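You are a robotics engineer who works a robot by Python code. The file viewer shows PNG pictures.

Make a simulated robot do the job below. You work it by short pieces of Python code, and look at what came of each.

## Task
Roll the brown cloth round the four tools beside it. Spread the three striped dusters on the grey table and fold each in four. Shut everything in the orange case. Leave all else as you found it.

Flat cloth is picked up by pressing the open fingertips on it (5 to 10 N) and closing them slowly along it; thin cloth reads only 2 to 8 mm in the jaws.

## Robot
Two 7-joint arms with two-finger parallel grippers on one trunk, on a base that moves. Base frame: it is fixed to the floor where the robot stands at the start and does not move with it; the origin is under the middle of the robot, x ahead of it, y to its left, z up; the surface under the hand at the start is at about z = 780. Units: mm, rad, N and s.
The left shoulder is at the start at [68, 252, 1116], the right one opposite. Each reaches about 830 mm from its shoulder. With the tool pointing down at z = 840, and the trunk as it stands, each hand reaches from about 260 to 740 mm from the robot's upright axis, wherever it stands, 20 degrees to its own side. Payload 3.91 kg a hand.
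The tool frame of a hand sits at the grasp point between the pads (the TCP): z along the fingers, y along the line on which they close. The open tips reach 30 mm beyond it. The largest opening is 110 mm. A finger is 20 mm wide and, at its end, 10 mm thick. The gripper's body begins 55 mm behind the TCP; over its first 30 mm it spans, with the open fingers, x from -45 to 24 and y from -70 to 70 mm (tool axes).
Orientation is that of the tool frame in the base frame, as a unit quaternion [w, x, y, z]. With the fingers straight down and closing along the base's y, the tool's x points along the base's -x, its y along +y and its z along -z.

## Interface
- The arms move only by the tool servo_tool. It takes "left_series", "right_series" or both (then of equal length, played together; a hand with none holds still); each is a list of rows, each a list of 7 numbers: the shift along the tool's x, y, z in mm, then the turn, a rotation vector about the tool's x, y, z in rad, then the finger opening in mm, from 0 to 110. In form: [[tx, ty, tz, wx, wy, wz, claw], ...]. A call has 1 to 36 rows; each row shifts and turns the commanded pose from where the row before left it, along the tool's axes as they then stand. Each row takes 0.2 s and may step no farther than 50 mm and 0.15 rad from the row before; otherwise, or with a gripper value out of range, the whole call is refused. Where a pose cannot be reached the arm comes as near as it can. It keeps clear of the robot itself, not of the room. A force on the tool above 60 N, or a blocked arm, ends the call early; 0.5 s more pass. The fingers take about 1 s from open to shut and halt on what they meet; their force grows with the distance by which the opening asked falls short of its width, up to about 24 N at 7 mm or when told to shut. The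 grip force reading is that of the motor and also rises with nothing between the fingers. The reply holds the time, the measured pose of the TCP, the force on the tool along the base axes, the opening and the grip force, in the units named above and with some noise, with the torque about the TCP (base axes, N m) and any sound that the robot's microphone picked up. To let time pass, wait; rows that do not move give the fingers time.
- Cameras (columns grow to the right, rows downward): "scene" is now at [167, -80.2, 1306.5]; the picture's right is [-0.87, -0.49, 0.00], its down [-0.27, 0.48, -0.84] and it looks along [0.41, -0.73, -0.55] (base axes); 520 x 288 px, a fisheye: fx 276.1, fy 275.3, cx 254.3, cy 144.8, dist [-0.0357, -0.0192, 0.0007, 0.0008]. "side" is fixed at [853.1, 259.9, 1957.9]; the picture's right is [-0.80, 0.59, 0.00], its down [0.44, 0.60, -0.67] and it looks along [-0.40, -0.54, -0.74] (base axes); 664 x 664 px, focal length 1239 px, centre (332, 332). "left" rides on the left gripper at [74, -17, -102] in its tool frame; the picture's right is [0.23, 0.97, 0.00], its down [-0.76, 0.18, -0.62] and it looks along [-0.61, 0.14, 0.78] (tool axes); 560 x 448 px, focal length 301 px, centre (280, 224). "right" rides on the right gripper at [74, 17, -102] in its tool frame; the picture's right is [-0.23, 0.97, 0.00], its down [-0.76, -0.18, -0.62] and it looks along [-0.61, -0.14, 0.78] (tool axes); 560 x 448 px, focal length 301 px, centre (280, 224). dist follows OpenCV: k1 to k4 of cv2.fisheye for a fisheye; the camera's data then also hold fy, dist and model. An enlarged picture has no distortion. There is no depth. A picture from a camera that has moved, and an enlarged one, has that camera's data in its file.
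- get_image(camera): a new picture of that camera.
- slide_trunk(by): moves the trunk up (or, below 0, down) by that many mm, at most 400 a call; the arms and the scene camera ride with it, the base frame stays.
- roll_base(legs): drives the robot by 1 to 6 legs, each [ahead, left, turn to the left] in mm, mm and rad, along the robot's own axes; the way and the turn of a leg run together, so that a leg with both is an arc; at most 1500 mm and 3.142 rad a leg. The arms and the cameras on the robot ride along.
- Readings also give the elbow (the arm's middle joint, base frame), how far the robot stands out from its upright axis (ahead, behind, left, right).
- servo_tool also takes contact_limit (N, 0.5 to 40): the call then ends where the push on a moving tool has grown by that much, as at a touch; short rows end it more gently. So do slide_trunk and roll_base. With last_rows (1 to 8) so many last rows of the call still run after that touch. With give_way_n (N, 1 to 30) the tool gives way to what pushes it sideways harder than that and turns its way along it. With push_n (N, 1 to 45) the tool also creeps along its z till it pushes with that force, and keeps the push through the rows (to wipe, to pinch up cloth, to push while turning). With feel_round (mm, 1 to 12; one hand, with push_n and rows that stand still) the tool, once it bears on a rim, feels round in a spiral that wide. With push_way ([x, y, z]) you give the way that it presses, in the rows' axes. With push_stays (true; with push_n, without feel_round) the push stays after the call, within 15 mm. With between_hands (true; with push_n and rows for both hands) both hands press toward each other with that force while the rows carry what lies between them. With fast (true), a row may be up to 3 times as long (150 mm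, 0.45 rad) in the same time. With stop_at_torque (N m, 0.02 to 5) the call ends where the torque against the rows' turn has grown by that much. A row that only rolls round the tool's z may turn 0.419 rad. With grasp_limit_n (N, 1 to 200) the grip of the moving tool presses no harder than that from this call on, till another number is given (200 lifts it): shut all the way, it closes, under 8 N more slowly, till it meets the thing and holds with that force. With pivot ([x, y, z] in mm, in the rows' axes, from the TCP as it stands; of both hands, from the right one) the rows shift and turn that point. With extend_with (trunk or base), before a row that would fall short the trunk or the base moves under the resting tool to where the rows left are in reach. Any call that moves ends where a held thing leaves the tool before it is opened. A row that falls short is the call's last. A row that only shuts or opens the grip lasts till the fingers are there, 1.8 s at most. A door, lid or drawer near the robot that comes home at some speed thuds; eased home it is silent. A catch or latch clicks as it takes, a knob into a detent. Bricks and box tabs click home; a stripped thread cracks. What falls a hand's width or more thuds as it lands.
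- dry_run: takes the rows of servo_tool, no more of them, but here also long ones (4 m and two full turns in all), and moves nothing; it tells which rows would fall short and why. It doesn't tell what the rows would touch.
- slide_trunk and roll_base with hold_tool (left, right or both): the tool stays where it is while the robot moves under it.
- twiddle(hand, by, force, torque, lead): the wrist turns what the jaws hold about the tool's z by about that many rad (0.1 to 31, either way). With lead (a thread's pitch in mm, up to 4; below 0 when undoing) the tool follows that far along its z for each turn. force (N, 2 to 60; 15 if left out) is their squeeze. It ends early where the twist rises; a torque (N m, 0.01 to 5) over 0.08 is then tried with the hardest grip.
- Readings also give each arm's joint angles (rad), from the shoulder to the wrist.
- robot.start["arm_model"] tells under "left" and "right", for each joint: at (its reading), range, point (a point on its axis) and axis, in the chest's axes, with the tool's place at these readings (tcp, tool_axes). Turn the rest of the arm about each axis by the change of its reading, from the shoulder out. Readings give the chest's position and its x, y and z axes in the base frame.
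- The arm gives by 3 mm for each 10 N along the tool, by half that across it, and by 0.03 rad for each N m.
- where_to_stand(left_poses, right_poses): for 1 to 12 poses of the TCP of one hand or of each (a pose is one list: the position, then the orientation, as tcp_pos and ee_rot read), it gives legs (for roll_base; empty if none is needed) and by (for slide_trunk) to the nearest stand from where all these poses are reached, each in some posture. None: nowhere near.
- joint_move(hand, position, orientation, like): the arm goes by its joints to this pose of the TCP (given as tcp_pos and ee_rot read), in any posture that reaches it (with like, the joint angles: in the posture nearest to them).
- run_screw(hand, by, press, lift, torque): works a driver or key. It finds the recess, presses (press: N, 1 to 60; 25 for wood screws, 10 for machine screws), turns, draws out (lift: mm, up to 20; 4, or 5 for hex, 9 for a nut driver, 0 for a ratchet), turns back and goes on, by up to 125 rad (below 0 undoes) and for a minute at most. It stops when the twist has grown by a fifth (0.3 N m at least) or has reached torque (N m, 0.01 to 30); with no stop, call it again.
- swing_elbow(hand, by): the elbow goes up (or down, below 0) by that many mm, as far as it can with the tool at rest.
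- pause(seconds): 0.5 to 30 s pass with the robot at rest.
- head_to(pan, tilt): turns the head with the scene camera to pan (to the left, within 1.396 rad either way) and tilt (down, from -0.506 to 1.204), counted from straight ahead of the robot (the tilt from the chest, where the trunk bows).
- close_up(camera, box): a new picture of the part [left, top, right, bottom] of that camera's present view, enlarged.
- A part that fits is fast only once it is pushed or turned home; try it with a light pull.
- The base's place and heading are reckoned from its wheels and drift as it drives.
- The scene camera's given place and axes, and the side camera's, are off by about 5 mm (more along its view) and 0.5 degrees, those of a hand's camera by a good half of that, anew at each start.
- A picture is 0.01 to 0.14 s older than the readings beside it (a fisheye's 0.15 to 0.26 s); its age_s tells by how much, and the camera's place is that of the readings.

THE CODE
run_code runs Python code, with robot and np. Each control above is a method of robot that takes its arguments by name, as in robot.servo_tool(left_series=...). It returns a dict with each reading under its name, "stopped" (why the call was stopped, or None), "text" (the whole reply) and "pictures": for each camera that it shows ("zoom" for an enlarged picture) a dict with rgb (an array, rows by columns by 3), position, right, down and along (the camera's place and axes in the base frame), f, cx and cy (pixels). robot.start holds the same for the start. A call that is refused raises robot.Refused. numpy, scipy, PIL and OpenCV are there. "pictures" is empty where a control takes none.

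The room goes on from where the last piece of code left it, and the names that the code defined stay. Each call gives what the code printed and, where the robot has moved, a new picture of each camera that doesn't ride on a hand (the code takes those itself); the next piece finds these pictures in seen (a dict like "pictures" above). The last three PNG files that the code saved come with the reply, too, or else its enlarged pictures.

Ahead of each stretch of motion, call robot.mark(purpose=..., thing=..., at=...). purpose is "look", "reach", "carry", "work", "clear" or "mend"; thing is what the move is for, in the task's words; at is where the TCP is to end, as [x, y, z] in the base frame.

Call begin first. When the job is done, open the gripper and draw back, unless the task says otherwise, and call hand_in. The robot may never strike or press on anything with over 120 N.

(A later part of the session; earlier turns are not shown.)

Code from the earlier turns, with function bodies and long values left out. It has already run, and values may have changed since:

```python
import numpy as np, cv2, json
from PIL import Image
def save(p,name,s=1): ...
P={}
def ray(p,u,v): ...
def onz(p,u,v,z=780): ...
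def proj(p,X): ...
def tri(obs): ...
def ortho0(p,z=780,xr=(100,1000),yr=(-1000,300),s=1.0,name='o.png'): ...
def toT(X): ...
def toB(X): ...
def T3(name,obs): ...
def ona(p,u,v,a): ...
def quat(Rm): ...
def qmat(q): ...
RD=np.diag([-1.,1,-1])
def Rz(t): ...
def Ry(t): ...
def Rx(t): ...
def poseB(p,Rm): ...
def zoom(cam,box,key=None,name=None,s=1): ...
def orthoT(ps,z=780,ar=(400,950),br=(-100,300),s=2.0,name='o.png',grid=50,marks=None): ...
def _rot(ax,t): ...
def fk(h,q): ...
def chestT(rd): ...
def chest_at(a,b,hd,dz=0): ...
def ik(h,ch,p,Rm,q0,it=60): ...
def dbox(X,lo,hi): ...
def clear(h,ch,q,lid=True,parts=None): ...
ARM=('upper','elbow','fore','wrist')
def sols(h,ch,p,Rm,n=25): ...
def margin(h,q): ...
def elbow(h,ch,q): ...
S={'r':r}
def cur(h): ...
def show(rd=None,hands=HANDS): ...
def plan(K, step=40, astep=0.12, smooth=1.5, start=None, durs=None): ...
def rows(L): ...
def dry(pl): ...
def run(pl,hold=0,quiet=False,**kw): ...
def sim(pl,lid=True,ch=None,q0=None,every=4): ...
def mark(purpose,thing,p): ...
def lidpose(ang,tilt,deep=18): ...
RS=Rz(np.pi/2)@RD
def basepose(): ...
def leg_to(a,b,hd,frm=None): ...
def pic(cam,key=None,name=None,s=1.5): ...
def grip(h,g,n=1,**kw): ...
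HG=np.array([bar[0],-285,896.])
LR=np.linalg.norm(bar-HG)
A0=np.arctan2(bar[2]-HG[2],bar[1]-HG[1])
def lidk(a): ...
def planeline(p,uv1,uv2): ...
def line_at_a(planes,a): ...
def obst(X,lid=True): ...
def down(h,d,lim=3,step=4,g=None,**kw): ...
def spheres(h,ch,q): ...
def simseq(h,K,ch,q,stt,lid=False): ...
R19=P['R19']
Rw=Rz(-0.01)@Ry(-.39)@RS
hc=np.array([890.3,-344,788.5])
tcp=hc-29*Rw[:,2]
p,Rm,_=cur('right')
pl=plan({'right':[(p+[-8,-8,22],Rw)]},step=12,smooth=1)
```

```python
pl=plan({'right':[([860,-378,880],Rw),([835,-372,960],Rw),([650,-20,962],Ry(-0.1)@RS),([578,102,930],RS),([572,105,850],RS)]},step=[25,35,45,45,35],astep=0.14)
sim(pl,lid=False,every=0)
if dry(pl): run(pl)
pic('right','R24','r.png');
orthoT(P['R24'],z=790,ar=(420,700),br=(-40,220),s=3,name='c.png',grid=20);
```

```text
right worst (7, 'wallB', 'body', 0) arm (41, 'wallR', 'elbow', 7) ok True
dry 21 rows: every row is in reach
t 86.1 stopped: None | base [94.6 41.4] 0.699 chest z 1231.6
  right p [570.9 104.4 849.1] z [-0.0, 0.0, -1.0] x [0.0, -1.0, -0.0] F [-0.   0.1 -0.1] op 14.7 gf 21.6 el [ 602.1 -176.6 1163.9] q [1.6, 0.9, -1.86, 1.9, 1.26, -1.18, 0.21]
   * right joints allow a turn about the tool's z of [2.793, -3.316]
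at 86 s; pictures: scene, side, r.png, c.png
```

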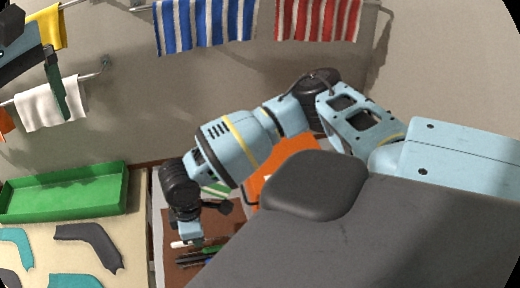

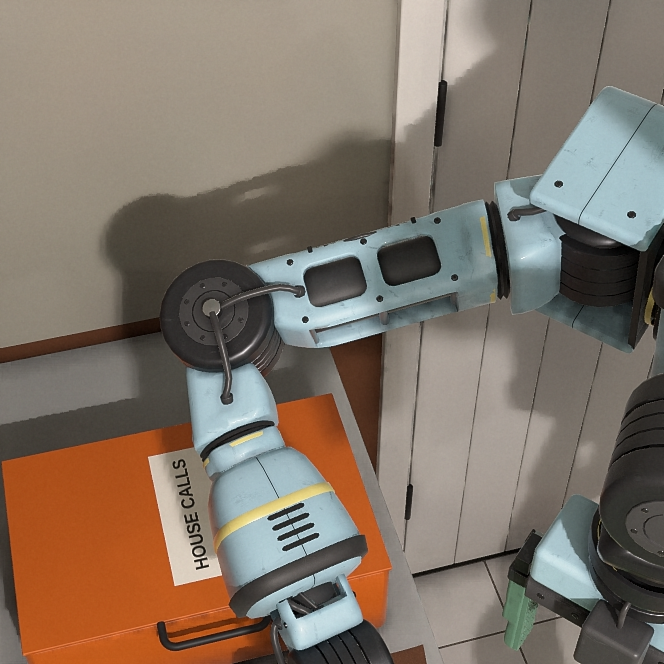

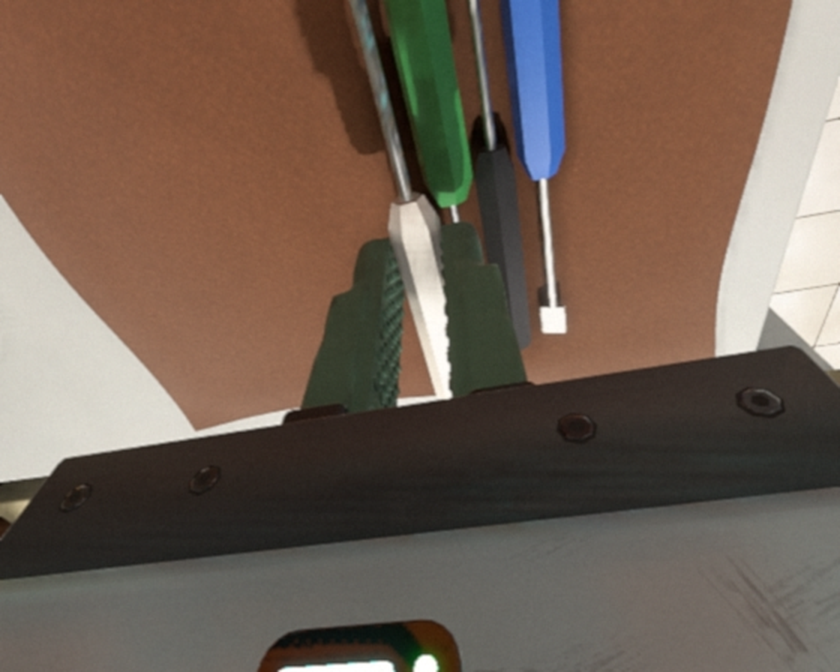

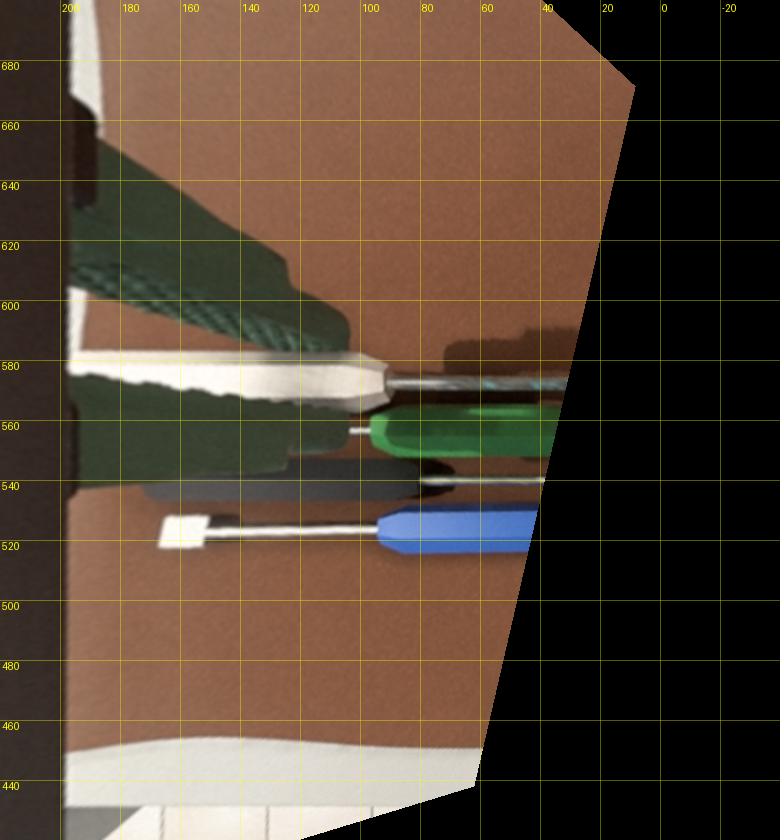

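```python
run(plan({'right':[([572.5,104,831],RS)]},step=18,smooth=1),quiet=True)
down('right',8,lim=1.2,step=2.5)
mark('clear','white-handled tool',[574,104,890])
grip('right',22)
run(plan({'right':[([575,100,890],RS,24)]},step=30,smooth=1),quiet=True)
pic('right','R25');
orthoT(P['R25'],z=790,ar=(420,700),br=(-40,220),s=3,name='c.png',grid=20);
p0,R0_=lidk(0.0)
pl=plan({'right':[([605,70,955],Rx(-0.2)@Rz(1.0)@RD,24),(p0-48*R0_[:,2],R0_,22),(p0-25*R0_[:,2],R0_,22)]},step=[35,35,20],astep=0.145)
sim(pl,lid=False,every=0)
mark('reach','lid of the orange case',p0)
if dry(pl): run(pl)
pic('right','R26','r.png');print(p0)
```

```text
t 88.4 stopped: stopped in row 4 (right hand): the force on the tool changed by as much as was asked; the commanded pose now lies on the row's line, as far along as the tool got | base [94.6 41.3] 0.699 chest z 1231.6
  right p [572.8 104.6 825.8] z [-0.0, 0.0, -1.0] x [0.0, -1.0, -0.0] F [0.1 0.  1.1] op 14.7 gf 21.8 el [ 600.7 -170.9 1151.8] q [1.55, 0.87, -1.86, 1.84, 1.23, -1.14, 0.2]
   * right joints allow a turn about the tool's z of [2.793, -3.316]
   * stopped in row 4 (right hand) the force on the tool changed by as much as was asked; the commanded pose now lies on the row's line, as far along as the tool got
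t 89.0 stopped: None | base [94.6 41.3] 0.699 chest z 1231.6
  right p [572.7 104.6 825.9] z [-0.0, 0.0, -1.0] x [0.0, -1.0, -0.0] F [0.  0.  0.4] op 21.9 gf 0.1 el [ 600.7 -170.9 1151.8] q [1.55, 0.87, -1.86, 1.84, 1.23, -1.14, 0.2]
   * left_mean force [-0.57, -0.16, 0.03]
   * right_mean force [0.07, 0.09, 0.65]
   * right joints allow a turn about the tool's z of [2.793, -3.316]
  right worst (86, 'handle', 'cam', 0) arm (139, 'handle', 'fore', 0) ok True
dry 15 rows: every row is in reach
t 93.6 stopped: None | base [94.6 41.4] 0.699 chest z 1231.6
  right p [650.   -3.6 929.5] z [-0.01, -0.57, -0.82] x [-1.0, 0.01, 0.0] F [-0.1  0.1 -0.1] op 21.9 gf 0.2 el [ 606.9 -179.1 1198. ] q [1.75, 0.92, -1.88, 1.71, 1.44, -1.81, 1.52]
   * right joints allow a turn about the tool's z of [1.396, -4.538]
[650.2 -17.4 909.2]
at 94 s; pictures: scene, side, c.png, r.png
```

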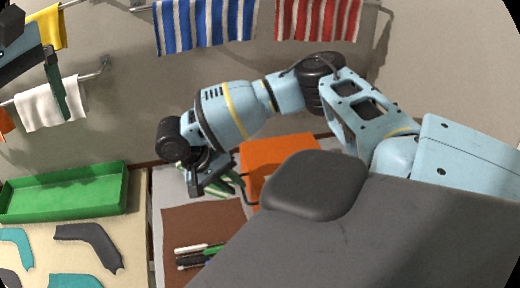

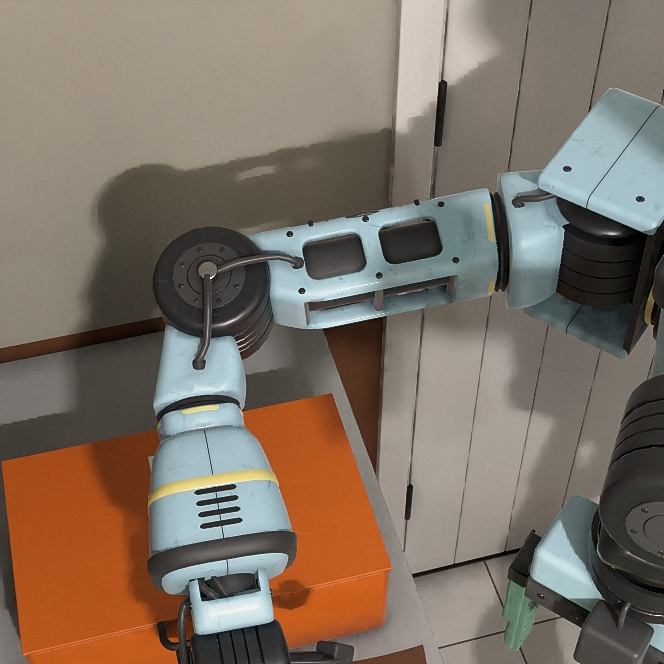

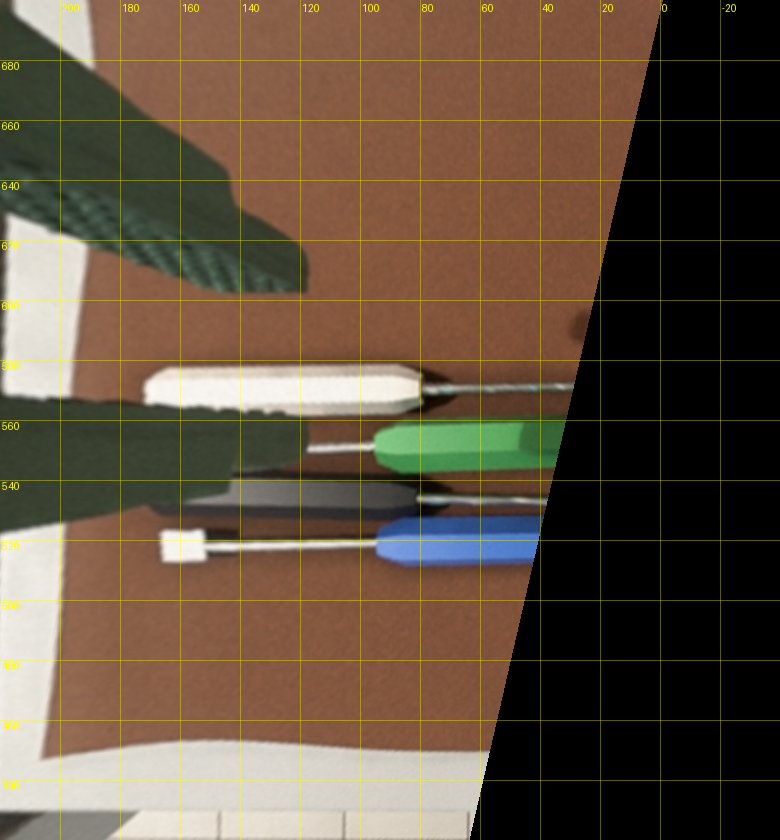

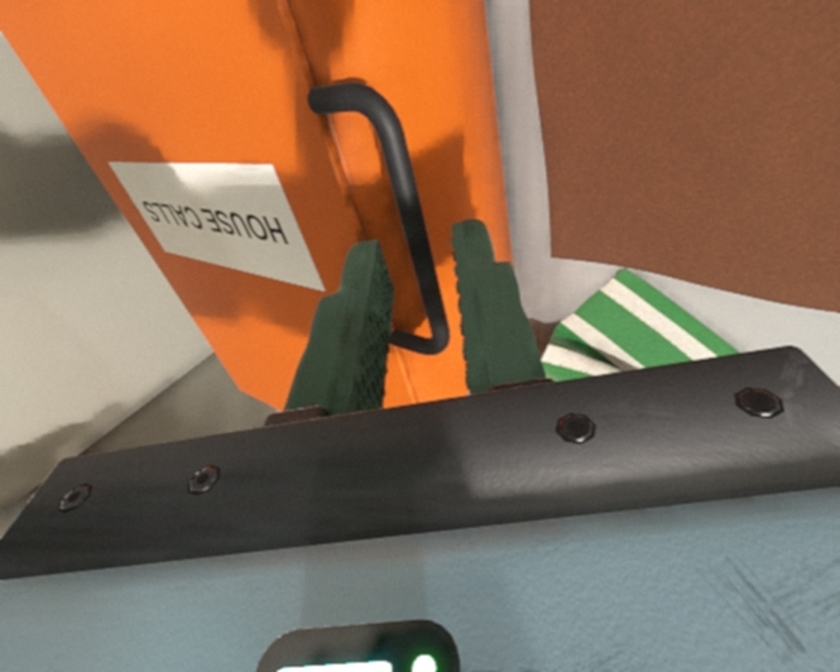

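```python
def lidclear(h,ch,q,ang):
    X,rad,nm=spheres(h,ch,q);Y=(X-np.array([0,-286,895]))@Rx(ang-np.pi/2)
    v=dbox(Y,[468,-3,0],[840,3,232])-rad;v=np.where([n in ARM for n in nm],v,1e9);i=v.argmin();return round(v[i]),nm[i]
ch=chestT(S['r']);q=np.array(S['r']['right_joint angles'])
for a in np.linspace(0,A0,18):
    p,Rm=lidk(a);q,ok=ik('right',ch,p,Rm,q);print(round(a,2),ok,elbow('right',ch,q),np.round(q,2).tolist(),lidclear('right',ch,q,a),clear('right',ch,q,False,ARM))
```

```text
0.0 True [ 604.5 -188.4 1191.4] [1.72, 0.94, -1.9, 1.72, 1.4, -1.76, 1.52] (142, 'fore') (133, 'handle', 'fore')
0.1 True [ 603.1 -201.5 1203.1] [1.77, 0.99, -1.88, 1.77, 1.42, -1.79, 1.51] (140, 'fore') (155, 'handle', 'fore')
0.2 True [ 600.4 -216.  1213.8] [1.82, 1.03, -1.86, 1.82, 1.45, -1.82, 1.5] (139, 'fore') (178, 'handle', 'fore')
0.3 True [ 596.2 -231.7 1223.4] [1.86, 1.08, -1.83, 1.87, 1.47, -1.85, 1.49] (137, 'fore') (184, 'rail', 'fore')
0.4 True [ 590.5 -248.5 1231.5] [1.91, 1.14, -1.81, 1.91, 1.49, -1.89, 1.47] (136, 'fore') (176, 'rail', 'fore')
0.5 True [ 583.3 -266.2 1237.9] [1.95, 1.19, -1.78, 1.95, 1.52, -1.92, 1.44] (134, 'fore') (170, 'rail', 'fore')
0.6 True [ 574.5 -284.4 1242.4] [2.0, 1.25, -1.76, 1.98, 1.54, -1.95, 1.41] (131, 'fore') (167, 'rail', 'wrist')
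0.7 True [ 564.2 -302.8 1246.3] [2.06, 1.31, -1.75, 2.01, 1.56, -1.98, 1.37] (129, 'fore') (152, 'wallR', 'elbow')
0.8 True [ 551.6 -321.4 1256.2] [2.26, 1.37, -1.9, 2.03, 1.59, -1.98, 1.32] (130, 'fore') (134, 'wallR', 'elbow')
0.9 True [ 536.9 -339.9 1264.5] [2.58, 1.42, -2.17, 2.04, 1.62, -1.98, 1.27] (131, 'fore') (115, 'wallR', 'elbow')
1.0 False [ 524.4 -354.1 1268.2] [2.94, 1.45, -2.49, 2.03, 1.64, -1.98, 1.21] (128, 'fore') (101, 'wallR', 'elbow')
1.1 False [ 522.7 -357.  1263. ] [2.94, 1.47, -2.47, 1.99, 1.63, -1.98, 1.16] (111, 'upper') (98, 'wallR', 'elbow')
1.2 False [ 520.  -361.  1254.8] [2.94, 1.5, -2.45, 1.94, 1.6, -1.98, 1.09] (94, 'upper') (94, 'wallR', 'elbow')
1.3 False [ 516.1 -366.2 1243.7] [2.94, 1.54, -2.42, 1.89, 1.57, -1.98, 1.01] (80, 'upper') (89, 'wallR', 'elbow')
1.4 False [ 510.7 -372.3 1229.3] [2.94, 1.59, -2.38, 1.83, 1.52, -1.98, 0.92] (61, 'upper') (83, 'wallR', 'elbow')
1.5 False [ 503.1 -379.1 1211.6] [2.94, 1.65, -2.33, 1.77, 1.45, -1.98, 0.8] (44, 'upper') (76, 'wallR', 'elbow')
1.6 False [ 492.9 -386.1 1190.7] [2.94, 1.73, -2.26, 1.71, 1.37, -1.98, 0.67] (28, 'upper') (69, 'wallR', 'elbow')
1.7 False [ 480.2 -392.2 1168. ] [2.94, 1.81, -2.18, 1.66, 1.28, -1.98, 0.53] (7, 'upper') (63, 'wallR', 'elbow')
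at 94 s; pictures: none, as the robot has not moved
```

```python
def lidk2(a,t0,t1,p0=0,p1=0,deep=16):
    f=a/A0;Rm=Rx(-(t0+(t1-t0)*f))@Ry(-(p0+(p1-p0)*f))@RD;bar=HG+LR*np.array([0,np.cos(a),np.sin(a)]);return bar-deep*Rm[:,2],Rm
for t0,t1,p0_,p1_ in [(0.6,-0.2,0,0),(0.6,0.1,0.3,0.3),(0.6,0.1,0.5,0.5),(0.6,-0.2,0.3,0.3),(0.5,-0.2,0.45,0.45),(0.6,0.0,0,0.6)]:
    q=np.array(S['r']['right_joint angles']);okk=True;w1=(1e9,);w2=(1e9,);mg=9
    for a in np.linspace(0,A0,25):
        p,Rm=lidk2(a,t0,t1,p0_,p1_);q,ok=ik('right',ch,p,Rm,q);okk&=ok;w1=min(w1,lidclear('right',ch,q,a));w2=min(w2,clear('right',ch,q,False,ARM));mg=min(mg,margin('right',q))
    print(t0,t1,p0_,p1_,okk,elbow('right',ch,q),np.round(q,2).tolist(),w1,w2,round(mg,2))
```

```text
0.6 -0.2 0 0 True [ 393.2 -446.3 1207.5] [2.07, 2.0, -1.3, 1.76, 1.76, -1.98, 0.53] (87, 'upper') (9, 'wallR', 'elbow') 0.03
0.6 0.1 0.3 0.3 True [ 329.8 -456.4 1294.7] [1.53, 2.22, -1.04, 2.09, 1.61, -1.53, 0.61] (115, 'fore') (-1, 'wallR', 'elbow') 0.03
0.6 0.1 0.5 0.5 True [ 360.2 -445.2 1138.6] [2.43, 2.17, -1.47, 2.22, 1.24, -1.9, 0.54] (58, 'fore') (10, 'wallR', 'elbow') 0.04
0.6 -0.2 0.3 0.3 True [ 367.8 -445.9 1149.7] [2.4, 2.13, -1.42, 1.98, 1.55, -1.91, 0.55] (82, 'fore') (9, 'wallR', 'elbow') 0.1
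0.5 -0.2 0.45 0.45 True [ 344.3 -447.9 1134.7] [2.41, 2.21, -1.41, 2.08, 1.49, -1.79, 0.55] (72, 'fore') (7, 'wallR', 'elbow') 0.12
0.6 0.0 0 0.6 True [ 329.8 -450.  1132.4] [2.38, 2.26, -1.43, 2.25, 1.29, -1.73, 0.54] (61, 'fore') (5, 'wallR', 'elbow') 0.06
at 94 s; pictures: none, as the robot has not moved
```

```python
print(S['r']['stands out'])
for i,k in enumerate(['R7','R18']):
    im=Image.fromarray(P[k]['rgb'].astype(np.uint8)).crop((430,0,560,260)).resize((520,1040),Image.LANCZOS);im.save(f'k{i}.png')
orthoT([P['R7'],P['R18'],P['R17']],z=0,ar=(-200,500),br=(-300,700),s=1,name='c.png',grid=100);
for z in (0,150,300): print(z,toT(onz(P['R7'],712/1.5,58/1.5,z)),toT(onz(P['R18'],712/1.5,28/1.5,z)))
T3('base corner',[(P['R7'],712/1.5,58/1.5),(P['R18'],712/1.5,28/1.5)])
```

```text
[540.0, 280.0, 310.0, 570.0]
0 [ 26.  230.1   0. ] [ 20.4 230.4   0. ]
150 [102.7 193.  150. ] [ 96.9 201.2 150. ]
300 [179.3 155.9 300. ] [173.3 171.9 300. ]
base corner [ 23.8 230.    1.1] [2.5 2.5]
at 94 s; pictures: k0.png, k1.png, c.png
```

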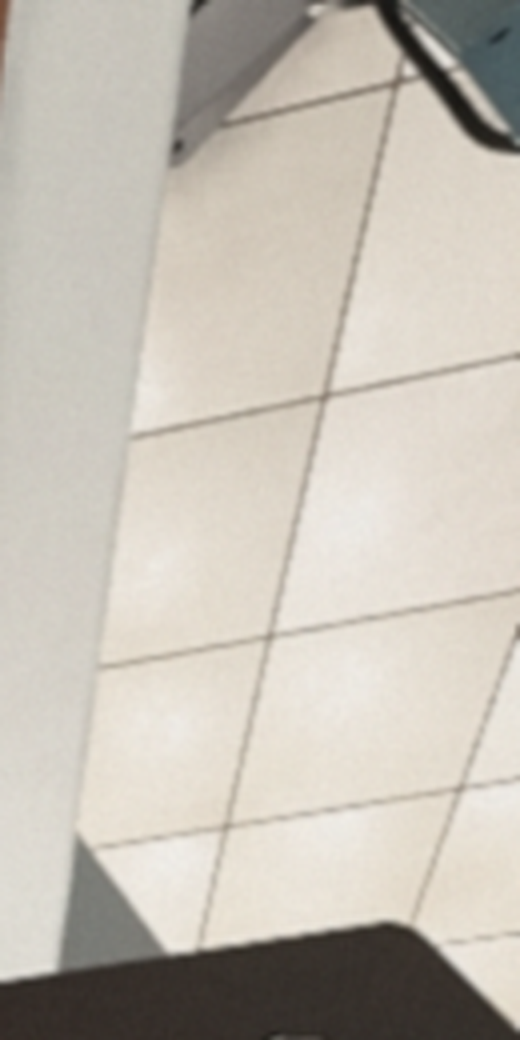

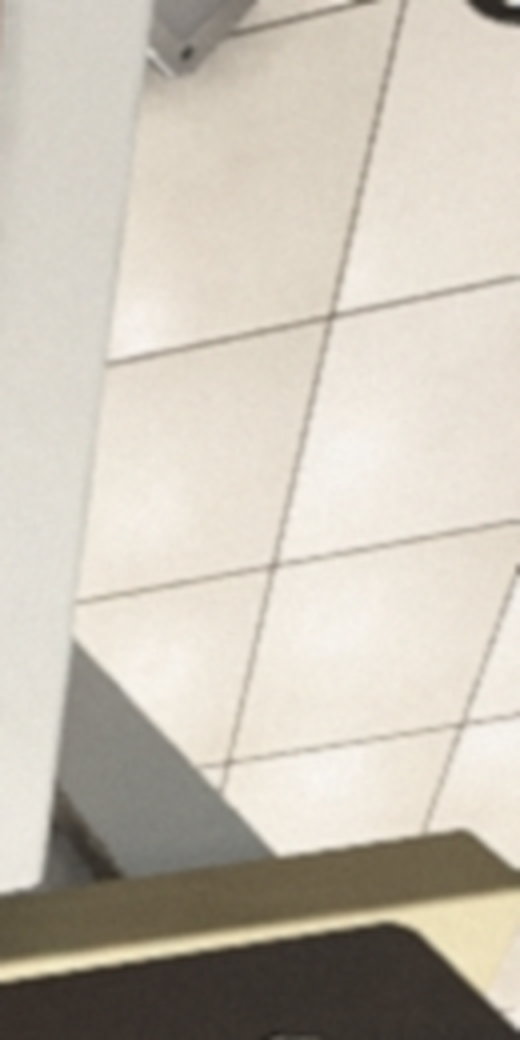

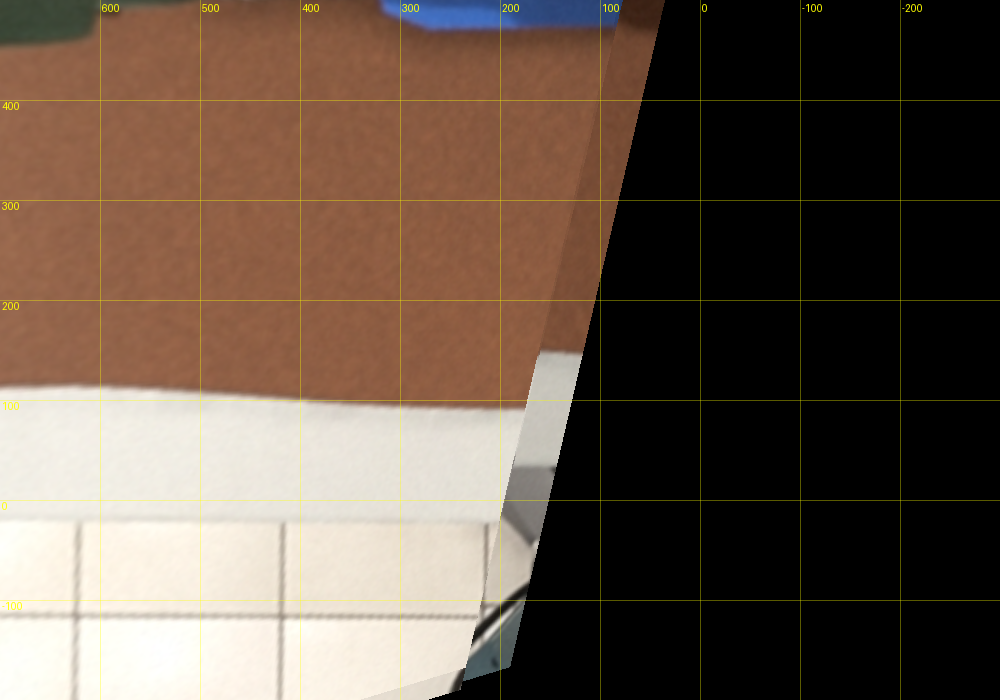

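```python
a0,b0,hd=basepose();print(cur('left')[0],np.round(S['r']['left_joint angles'],2))
RM=Rz(-np.pi/2)@RD
tgt=np.array([a0,b0,0])+Rz(hd)@np.array([400,110,1080]);Rt=Rz(hd)@RM
pl=plan({'left':[(tgt,Rt,45)]},step=40,astep=0.13)
sim(pl,lid=False,every=3);dry(pl)
```

```text
[ 456.8  271.1 1294.9] [ 2.2 -0.  -1.3  1.2 -1.3  2.  -1.8]
    left 0 True [ 456.8  271.1 1294.9] el [ 213.   413.  1361.2] [2.23, -0.05, -1.28, 1.17, -1.29, 1.96, -1.81] (341, 'rail', 'body')
    left 3 True [ 434.1  291.1 1256.4] el [ 197.9  453.1 1332.7] [2.13, 0.07, -1.28, 1.39, -1.32, 1.93, -2.02] (372, 'rail', 'body')
    left 6 True [ 403.6  318.  1204.7] el [ 172.5  495.2 1293.1] [2.01, 0.22, -1.28, 1.62, -1.37, 1.89, -2.34] (413, 'rail', 'body')
    left 9 True [ 373.  345. 1153.] el [ 140.4  527.5 1254.7] [1.9, 0.36, -1.29, 1.8, -1.44, 1.85, -2.71] (427, 'cream', 'body')
    left 12 False [ 342.5  371.9 1101.2] el [  90.4  550.8 1165.7] [1.59, 0.51, -1.09, 1.98, -1.62, 1.98, -2.97] (369, 'cream', 'body')
    left 13 False [ 333.5  379.9 1086. ] el [  63.1  560.  1156.6] [1.55, 0.6, -1.09, 2.05, -1.62, 1.95, -2.97] (353, 'cream', 'body')
    left 14 False [ 330.  383. 1080.] el [  53.   562.8 1153.6] [1.53, 0.63, -1.09, 2.08, -1.63, 1.94, -2.97] (347, 'cream', 'body')
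  left worst (341, 'rail', 'body', 0) arm (381, 'rail', 'wrist', 0) ok False
dry 14 rows: left hand would fall short: row 12, 13, 14 (row 12: joint 7 at its end (1 is at the shoulder); short by 16.0 mm and 0.087 rad; another posture of the arm reaches the last pose; with extend_with the robot looks for a place from which the rows are in reach)
at 94 s; pictures: scene, side
```

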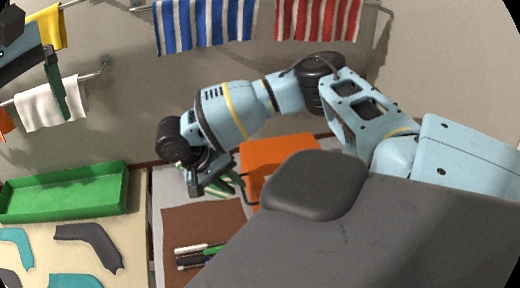

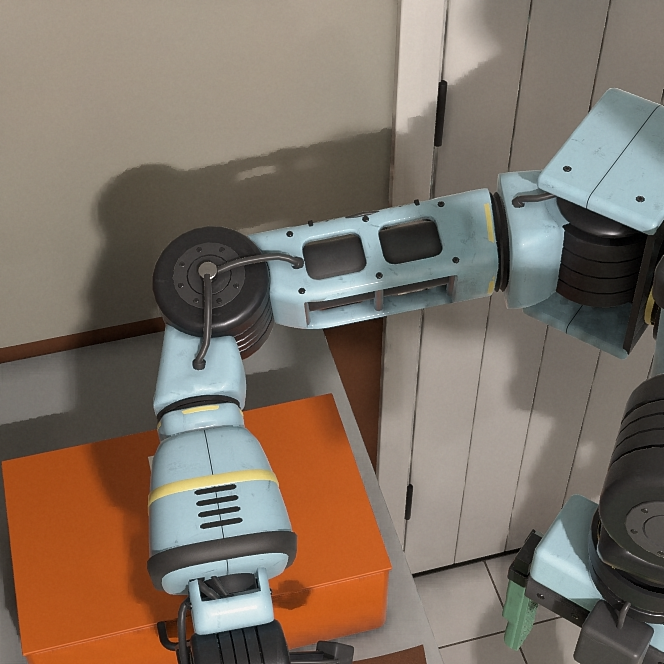

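```python
def chest_at(a,b,hd,t=0):
    Rh=Rz(hd);return np.array([a,b,0])+Rh@np.array([45.3-0.39*t,0,1125.9+1.06*t]),Rh@Ry(0.498-0.00241*t)
def best(h,ch,p,Rm,n=60,score=None,lid=True):
    Ss=sols(h,ch,p,Rm,n)
    sc=score or (lambda q:min(clear(h,ch,q,lid,ARM)[0],90)+100*min(margin(h,q),0.6))
    return sorted(Ss,key=sc,reverse=True)
import warnings;warnings.filterwarnings('ignore')
for st in [(90,110,0,0),(120,60,0,0),(110,90,0,50)]:
    ch=chest_at(*st);print(st)
    for h,Rm,b in (('right',RS,20),('left',RM,170)):
        for a in (460,590,720):
            B=best(h,ch,[a,b,812],Rm,40)
            print(' ',h,a,[(elbow(h,ch,q).round().tolist(),np.round(q,1).tolist(),clear(h,ch,q,True,ARM)[0]) for q in B[:2]])
```

```text
(90, 110, 0, 0)
  right 460 [([454.0, -148.0, 1261.0], [2.6, 0.1, -2.5, 2.1, 1.7, -0.6, 0.1], 80), ([383.0, -263.0, 906.0], [1.3, 0.5, -1.1, 2.1, -2.2, 1.9, 3.0], 11)]
  right 590 [([469.0, -157.0, 1224.0], [2.5, 0.1, -2.5, 1.6, 2.1, -0.7, -0.5], 80), ([475.0, -220.0, 1159.0], [2.3, 0.3, -2.2, 1.6, -1.4, 1.0, 2.8], 32)]
  right 720 [([487.0, -152.0, 1109.0], [2.1, 0.1, -2.1, 0.9, 1.9, -1.2, -0.8], 71), ([487.0, -138.0, 1128.0], [2.2, 0.1, -2.3, 0.9, -1.0, 1.1, 2.3], 79)]
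  left 460 [([466.0, 470.0, 1073.0], [2.0, 0.4, -1.8, 2.1, 1.3, -1.4, 0.1], 170), ([466.0, 376.0, 1232.0], [2.5, 0.1, -2.4, 2.1, 1.6, -0.7, 0.2], 170)]
  left 590 [([469.0, 450.0, 1051.0], [1.9, 0.4, -1.6, 1.6, 1.4, -1.4, -0.3], 164), ([455.0, 448.0, 1001.0], [1.7, 0.3, -1.4, 1.6, 1.2, -1.6, -0.4], 148)]
  left 720 [([480.0, 359.0, 1050.0], [1.9, 0.1, -1.6, 0.8, 1.4, -1.4, -0.8], 143), ([476.0, 357.0, 1030.0], [1.8, 0.1, -1.4, 0.8, 1.2, -1.5, -0.8], 143)]
(120, 60, 0, 0)
  right 460 [([505.0, -210.0, 1204.0], [2.4, 0.1, -2.3, 2.1, 1.5, -0.9, 0.3], 63), ([505.0, -274.0, 1084.0], [2.0, 0.3, -1.9, 2.1, 1.3, -1.3, 0.3], -34)]
  right 590 [([508.0, -265.0, 1087.0], [2.0, 0.3, -1.8, 1.7, 1.5, -1.3, -0.2], -24), ([497.0, -273.0, 1034.0], [1.8, 0.3, -1.6, 1.7, 1.3, -1.5, -0.2], -39)]
  right 720 [([517.0, -180.0, 1120.0], [2.1, 0.0, -2.1, 1.0, 1.9, -1.1, -0.7], 64), ([517.0, -186.0, 1110.0], [2.1, 0.1, -2.0, 1.0, 1.9, -1.2, -0.7], 57)]
  left 460 [([457.0, 478.0, 1022.0], [1.7, 0.6, -1.6, 2.2, 1.2, -1.5, 0.1], 155), ([433.0, 475.0, 966.0], [1.5, 0.6, -1.4, 2.2, 1.1, -1.7, -0.0], 118)]
  left 590 [([496.0, 424.0, 1151.0], [2.2, 0.4, -2.1, 1.8, 1.6, -1.1, -0.2], 170), ([497.0, 418.0, 1161.0], [2.3, 0.4, -2.2, 1.8, 1.6, -1.0, -0.2], 170)]
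  left 720 [([502.0, 384.0, 1048.0], [1.9, 0.3, -1.6, 1.2, 1.4, -1.4, -0.7], 143), ([507.0, 381.0, 1076.0], [2.0, 0.3, -1.8, 1.2, -1.6, 1.3, 2.5], 143)]
(110, 90, 0, 50)
  right 460 [([483.0, -203.0, 1214.0], [2.1, 0.2, -2.3, 2.0, 1.4, -0.8, 0.2], 74), ([481.0, -230.0, 1182.0], [2.0, 0.3, -2.2, 2.0, -1.8, 1.0, -2.9], 33)]
  right 590 [([484.0, -161.0, 1228.0], [2.2, 0.1, -2.5, 1.5, 2.0, -0.7, -0.4], 80), ([465.0, -250.0, 1086.0], [1.7, 0.4, -1.7, 1.5, 1.3, -1.3, -0.3], -9)]
  right 720 [([484.0, -141.0, 1120.0], [1.8, 0.0, -2.1, 0.7, -1.3, 1.1, 2.3], 76), ([482.0, -145.0, 1110.0], [1.8, 0.0, -2.0, 0.7, 1.8, -1.2, -0.9], 72)]
  left 460 [([467.0, 451.0, 1129.0], [1.9, 0.4, -2.0, 2.0, 1.3, -1.2, 0.1], 170), ([436.0, 474.0, 1050.0], [1.6, 0.5, -1.7, 2.0, 1.1, -1.5, 0.0], 164)]
  left 590 [([459.0, 440.0, 1076.0], [1.7, 0.4, -1.7, 1.6, 1.3, -1.4, -0.4], 170), ([455.0, 441.0, 1064.0], [1.6, 0.4, -1.6, 1.6, 1.3, -1.4, -0.4], 169)]
  left 720 [([475.0, 342.0, 1076.0], [1.7, 0.1, -1.6, 0.8, -1.8, 1.3, 2.3], 143), ([481.0, 339.0, 1099.0], [1.8, 0.1, -1.8, 0.8, 1.6, -1.2, -0.9], 143)]
at 94 s; pictures: none, as the robot has not moved
```

```python
def simhold(h,st0,st1,q,p,Rm,n=20):
    okk=True
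    for f in np.linspace(0,1,n):
        ch=chest_at(*(np.array(st0)*(1-f)+np.array(st1)*f));q,ok=ik(h,ch,p,Rm,q);okk&=ok
    return q,okk
a0,b0,hd=basepose();p,Rm,_=cur('right')
for st1 in [(100,110,0,100),(100,110,0,0),(100,100,0.2,0),(100,100,0.2,100)]:
    q0,ok=simhold('right',(a0,b0,hd,100),st1,np.array(S['r']['right_joint angles']),p,Rm);ch=chest_at(*st1)
    print(st1,ok,elbow('right',ch,q0),np.round(q0,2).tolist())
    for t0,t1,p0_,p1_ in [(0.6,0.12,0,0),(0.6,0.1,0.3,0.3),(0.6,0.1,0,0.6),(0.6,0.1,0,1.0),(0.6,-0.2,0,0.6),(0.6,0.1,0.4,1.2)]:
        q=q0.copy();okk=True;w1=(1e9,);w2=(1e9,);mg=9
        for a in np.linspace(0,A0,25):
            p_,Rm_=lidk2(a,t0,t1,p0_,p1_);q,ok=ik('right',ch,p_,Rm_,q);okk&=ok;w1=min(w1,lidclear('right',ch,q,a));w2=min(w2,clear('right',ch,q,False,ARM));mg=min(mg,margin('right',q))
        print('   ',t0,t1,p0_,p1_,okk,elbow('right',ch,q),np.round(q,2).tolist(),w1,w2,round(mg,2))
```

```text
(100, 110, 0, 100) True [ 455.2 -114.5 1179.2] [1.71, 0.0, -1.88, 0.94, 1.32, -1.76, 0.97]
    0.6 0.12 0 0 True [ 359.8 -372.3 1288.4] [2.09, 0.85, -1.6, 1.21, 1.56, -1.83, 0.34] (132, 'fore') (83, 'wallR', 'elbow') 0.15
    0.6 0.1 0.3 0.3 True [ 310.7 -414.3 1283.8] [2.14, 1.04, -1.65, 1.53, 1.49, -1.55, 0.46] (129, 'fore') (41, 'wallR', 'elbow') 0.35
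    0.6 0.1 0 0.6 True [ 266.4 -443.  1262.7] [2.08, 1.21, -1.61, 1.79, 1.3, -1.3, 0.58] (107, 'fore') (12, 'wallR', 'elbow') 0.28
    0.6 0.1 0 1.0 True [ 212.3 -464.3 1242.8] [2.06, 1.39, -1.71, 2.03, 0.89, -0.91, 0.83] (85, 'fore') (-9, 'wallR', 'elbow') 0.29
    0.6 -0.2 0 0.6 True [ 250.5 -451.2 1248.1] [1.97, 1.27, -1.48, 1.7, 1.55, -1.18, 0.51] (111, 'fore') (4, 'wallR', 'elbow') 0.29
    0.6 0.1 0.4 1.2 True [ 193.8 -468.9 1238.9] [2.15, 1.45, -1.92, 2.09, 0.53, -0.74, 1.1] (50, 'wrist') (-14, 'wallR', 'elbow') 0.35
(100, 110, 0, 0) True [ 496.4 -158.9 1127.5] [2.12, 0.14, -1.74, 1.29, 1.41, -1.98, 1.11]
    0.6 0.12 0 0 True [ 373.9 -368.6 1242. ] [2.63, 0.83, -1.75, 1.19, 1.71, -1.97, 0.32] (91, 'elbow') (86, 'wallR', 'elbow') 0.03
    0.6 0.1 0.3 0.3 True [ 343.4 -410.6 1199.6] [2.48, 1.02, -1.45, 1.5, 1.53, -1.84, 0.43] (87, 'fore') (44, 'wallR', 'elbow') 0.11
    0.6 0.1 0 0.6 True [ 301.9 -440.4 1173.6] [2.42, 1.19, -1.38, 1.77, 1.4, -1.59, 0.51] (77, 'fore') (15, 'wallR', 'elbow') 0.06
    0.6 0.1 0 1.0 True [ 240.4 -465.8 1144.9] [2.37, 1.41, -1.42, 2.05, 1.16, -1.19, 0.65] (54, 'fore') (-11, 'wallR', 'elbow') 0.07
    0.6 -0.2 0 0.6 True [ 289.2 -448.6 1157.9] [2.32, 1.25, -1.25, 1.68, 1.61, -1.49, 0.52] (82, 'fore') (6, 'wallR', 'elbow') 0.07
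    0.6 0.1 0.4 1.2 True [ 212.  -472.  1134.8] [2.43, 1.5, -1.58, 2.15, 0.94, -0.96, 0.78] (50, 'fore') (-17, 'wallR', 'elbow') 0.21
(100, 100, 0.2, 0) True [ 542.1 -179.3 1138.2] [2.16, 0.42, -1.79, 1.54, 1.5, -1.98, 1.29]
    0.6 0.12 0 0 False [ 385.9 -393.5 1235.7] [2.94, 1.12, -2.05, 1.42, 1.76, -1.98, 0.42] (89, 'elbow') (61, 'wallR', 'elbow') 0.03
    0.6 0.1 0.3 0.3 True [ 365.9 -424.7 1177. ] [2.63, 1.32, -1.52, 1.68, 1.53, -1.94, 0.49] (78, 'fore') (30, 'wallR', 'elbow') 0.04
    0.6 0.1 0 0.6 True [ 324.7 -447.3 1148.4] [2.6, 1.48, -1.47, 1.92, 1.41, -1.71, 0.53] (63, 'fore') (8, 'wallR', 'elbow') 0.04
    0.6 0.1 0 1.0 True [ 261.6 -464.8 1108.7] [2.58, 1.72, -1.52, 2.19, 1.18, -1.31, 0.6] (41, 'fore') (-10, 'wallR', 'elbow') 0.07
    0.6 -0.2 0 0.6 True [ 306.8 -454.2 1137. ] [2.52, 1.55, -1.38, 1.83, 1.62, -1.57, 0.56] (76, 'fore') (1, 'wallR', 'elbow') 0.07
    0.6 0.1 0.4 1.2 True [ 233.6 -466.3 1083.7] [2.66, 1.83, -1.65, 2.28, 1.0, -1.11, 0.65] (35, 'fore') (-11, 'wallR', 'elbow') 0.16
(100, 100, 0.2, 100) True [ 507.  -148.5 1187.5] [1.73, 0.3, -1.87, 1.25, 1.36, -1.79, 1.18]
    0.6 0.12 0 0 True [ 375.1 -405.5 1273.7] [2.15, 1.19, -1.62, 1.47, 1.56, -1.89, 0.46] (127, 'fore') (49, 'wallR', 'elbow') 0.09
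    0.6 0.1 0.3 0.3 True [ 327.6 -437.2 1262.1] [2.23, 1.36, -1.68, 1.74, 1.46, -1.64, 0.53] (121, 'fore') (18, 'wallR', 'elbow') 0.28
    0.6 0.1 0 0.6 True [ 281.5 -458.4 1239.8] [2.18, 1.53, -1.64, 1.97, 1.27, -1.4, 0.61] (100, 'fore') (-3, 'wallR', 'elbow') 0.23
    0.6 0.1 0 1.0 True [ 221.3 -472.6 1214.1] [2.16, 1.73, -1.75, 2.2, 0.88, -1.01, 0.79] (76, 'fore') (-18, 'wallR', 'elbow') 0.26
    0.6 -0.2 0 0.6 True [ 260.2 -465.  1232.7] [2.1, 1.6, -1.55, 1.88, 1.52, -1.23, 0.56] (108, 'fore') (-10, 'wallR', 'elbow') 0.26
    0.6 0.1 0.4 1.2 True [ 198.3 -473.7 1195. ] [2.26, 1.81, -1.94, 2.26, 0.59, -0.84, 0.93] (50, 'wrist') (-19, 'wallR', 'elbow') 0.17
at 94 s; pictures: none, as the robot has not moved
```

```python
a0,b0,hd=basepose();ch=chestT(S['r'])
tgt=np.array([a0,b0,0])+Rz(hd)@np.array([385,135,1040]);Rt=Rz(hd)@RM
q,ok=ik('left',ch,tgt,Rt,[1.9,0.4,-1.6,2.0,1.4,-1.5,0.0]);print(ok,np.round(q,2).tolist(),elbow('left',ch,q),tgt)
mark('reach','brown cloth',tgt)
pb=poseB(tgt,Rt)
S['r']=robot.joint_move(hand='left',position=pb[:3],orientation=pb[3:],like=[float(x) for x in q]);show()
pic('left','L1','l.png');
orthoT(P['L1'],z=0,ar=(-200,600),br=(-300,500),s=1,name='c.png',grid=100,marks=[(a0,b0)]);
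```

```text
True [1.87, 0.66, -1.6, 2.08, 1.59, -1.55, -0.15] [  51.1  571.7 1235.1] [ 302.4  392.4 1040. ]
t 99.4 stopped: None | base [94.6 41.3] 0.699 chest z 1231.0
  left p [ 302.4  391.9 1040.1] z [0.0, 0.0, -1.0] x [-0.65, 0.76, 0.0] F [-0.4 -0.3 -0.4] op 109.9 gf 0.2 el [  51.5  571.5 1233.2] q [1.87, 0.66, -1.59, 2.08, 1.59, -1.56, -0.15]
  right p [649.9  -3.5 929.9] z [-0.01, -0.57, -0.82] x [-1.0, 0.01, 0.0] F [-0.2  0.   0. ] op 21.9 gf 0.1 el [ 606.9 -179.1 1198. ] q [1.76, 0.92, -1.88, 1.71, 1.44, -1.81, 1.52]
at 99 s; pictures: scene, side, l.png, c.png
```

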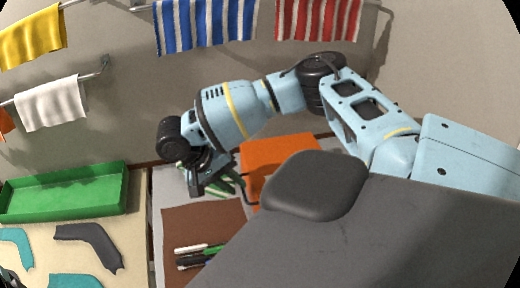

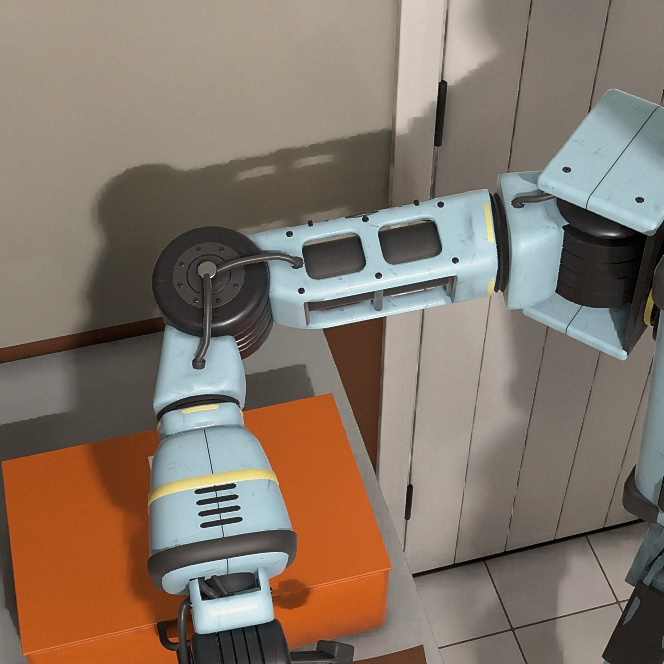

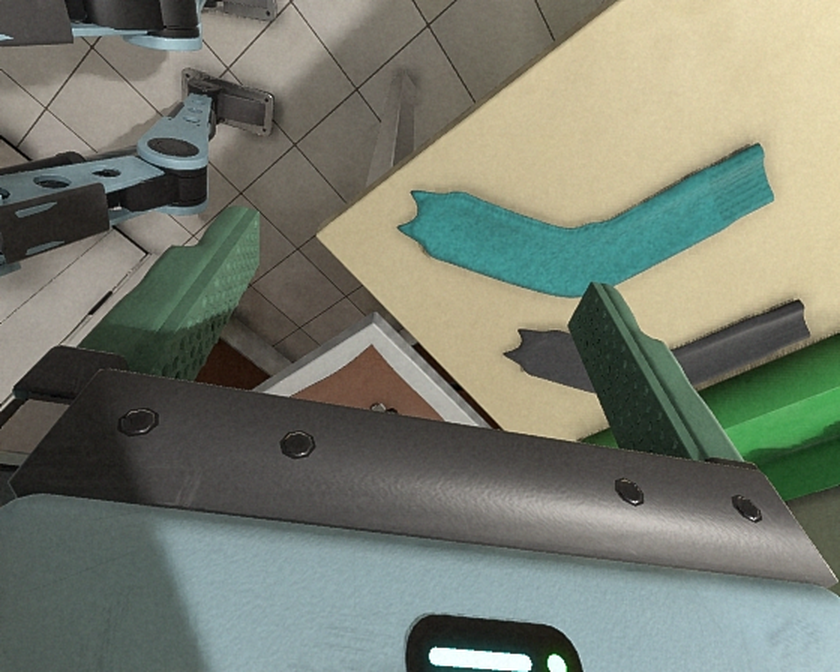

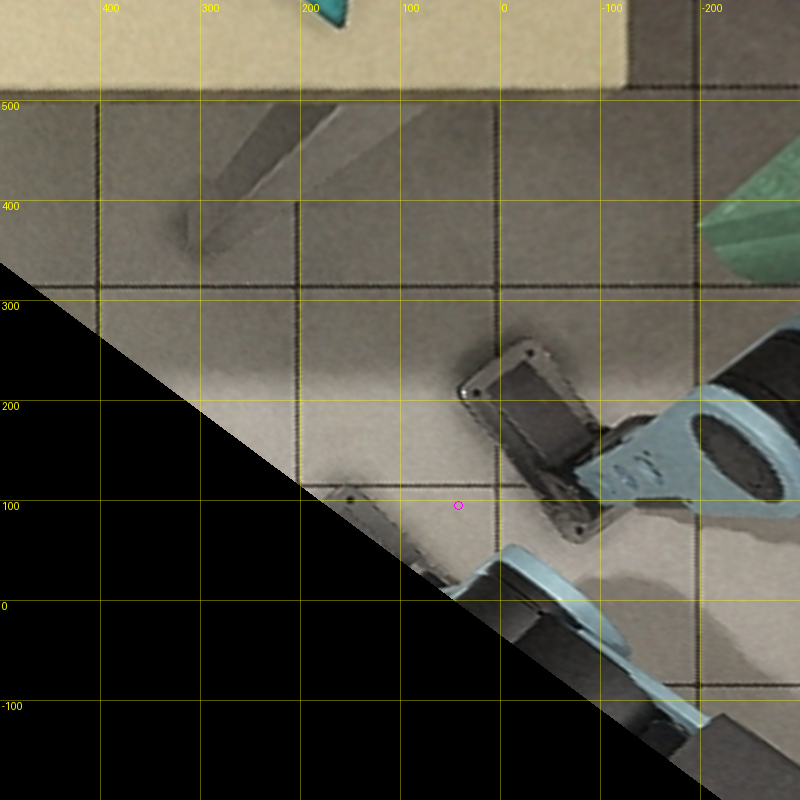

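```python
lg=leg_to(115,120,0.0);print(lg)
mark('reach','lid of the orange case',cur('right')[0])
S['r']=robot.roll_base(legs=[lg],hold_tool='right');show()
S['r']=robot.head_to(pan=-0.1,tilt=1.0);print(S['r']['head pan, tilt'])
pic('scene','s4','s.png',2.5);pic('right','R27','r.png');
```

```text
[47.068224420303956, 68.35788479175785, -0.6990000000000001]
t 105.6 stopped: None | base [111.8 121.7] -0.009 chest z 1231.1
  left p [ 501.6  252.1 1040.4] z [0.0, 0.0, -1.0] x [0.01, 1.0, 0.0] F [-0.6  0.3  0. ] op 109.9 gf 0.2 el [ 426.   551.3 1234. ] q [1.87, 0.66, -1.59, 2.08, 1.59, -1.56, -0.15]
  right p [649.   -4.8 929.4] z [-0.01, -0.57, -0.82] x [-1.0, 0.01, 0.0] F [-0.1  0.2  0. ] op 21.9 gf 0.2 el [ 471.9 -130.  1179.1] q [1.72, 0.07, -1.86, 1.09, 1.3, -1.78, 1.05]
[-0.101, 0.998]
at 107 s; pictures: scene, side, s.png, r.png
```

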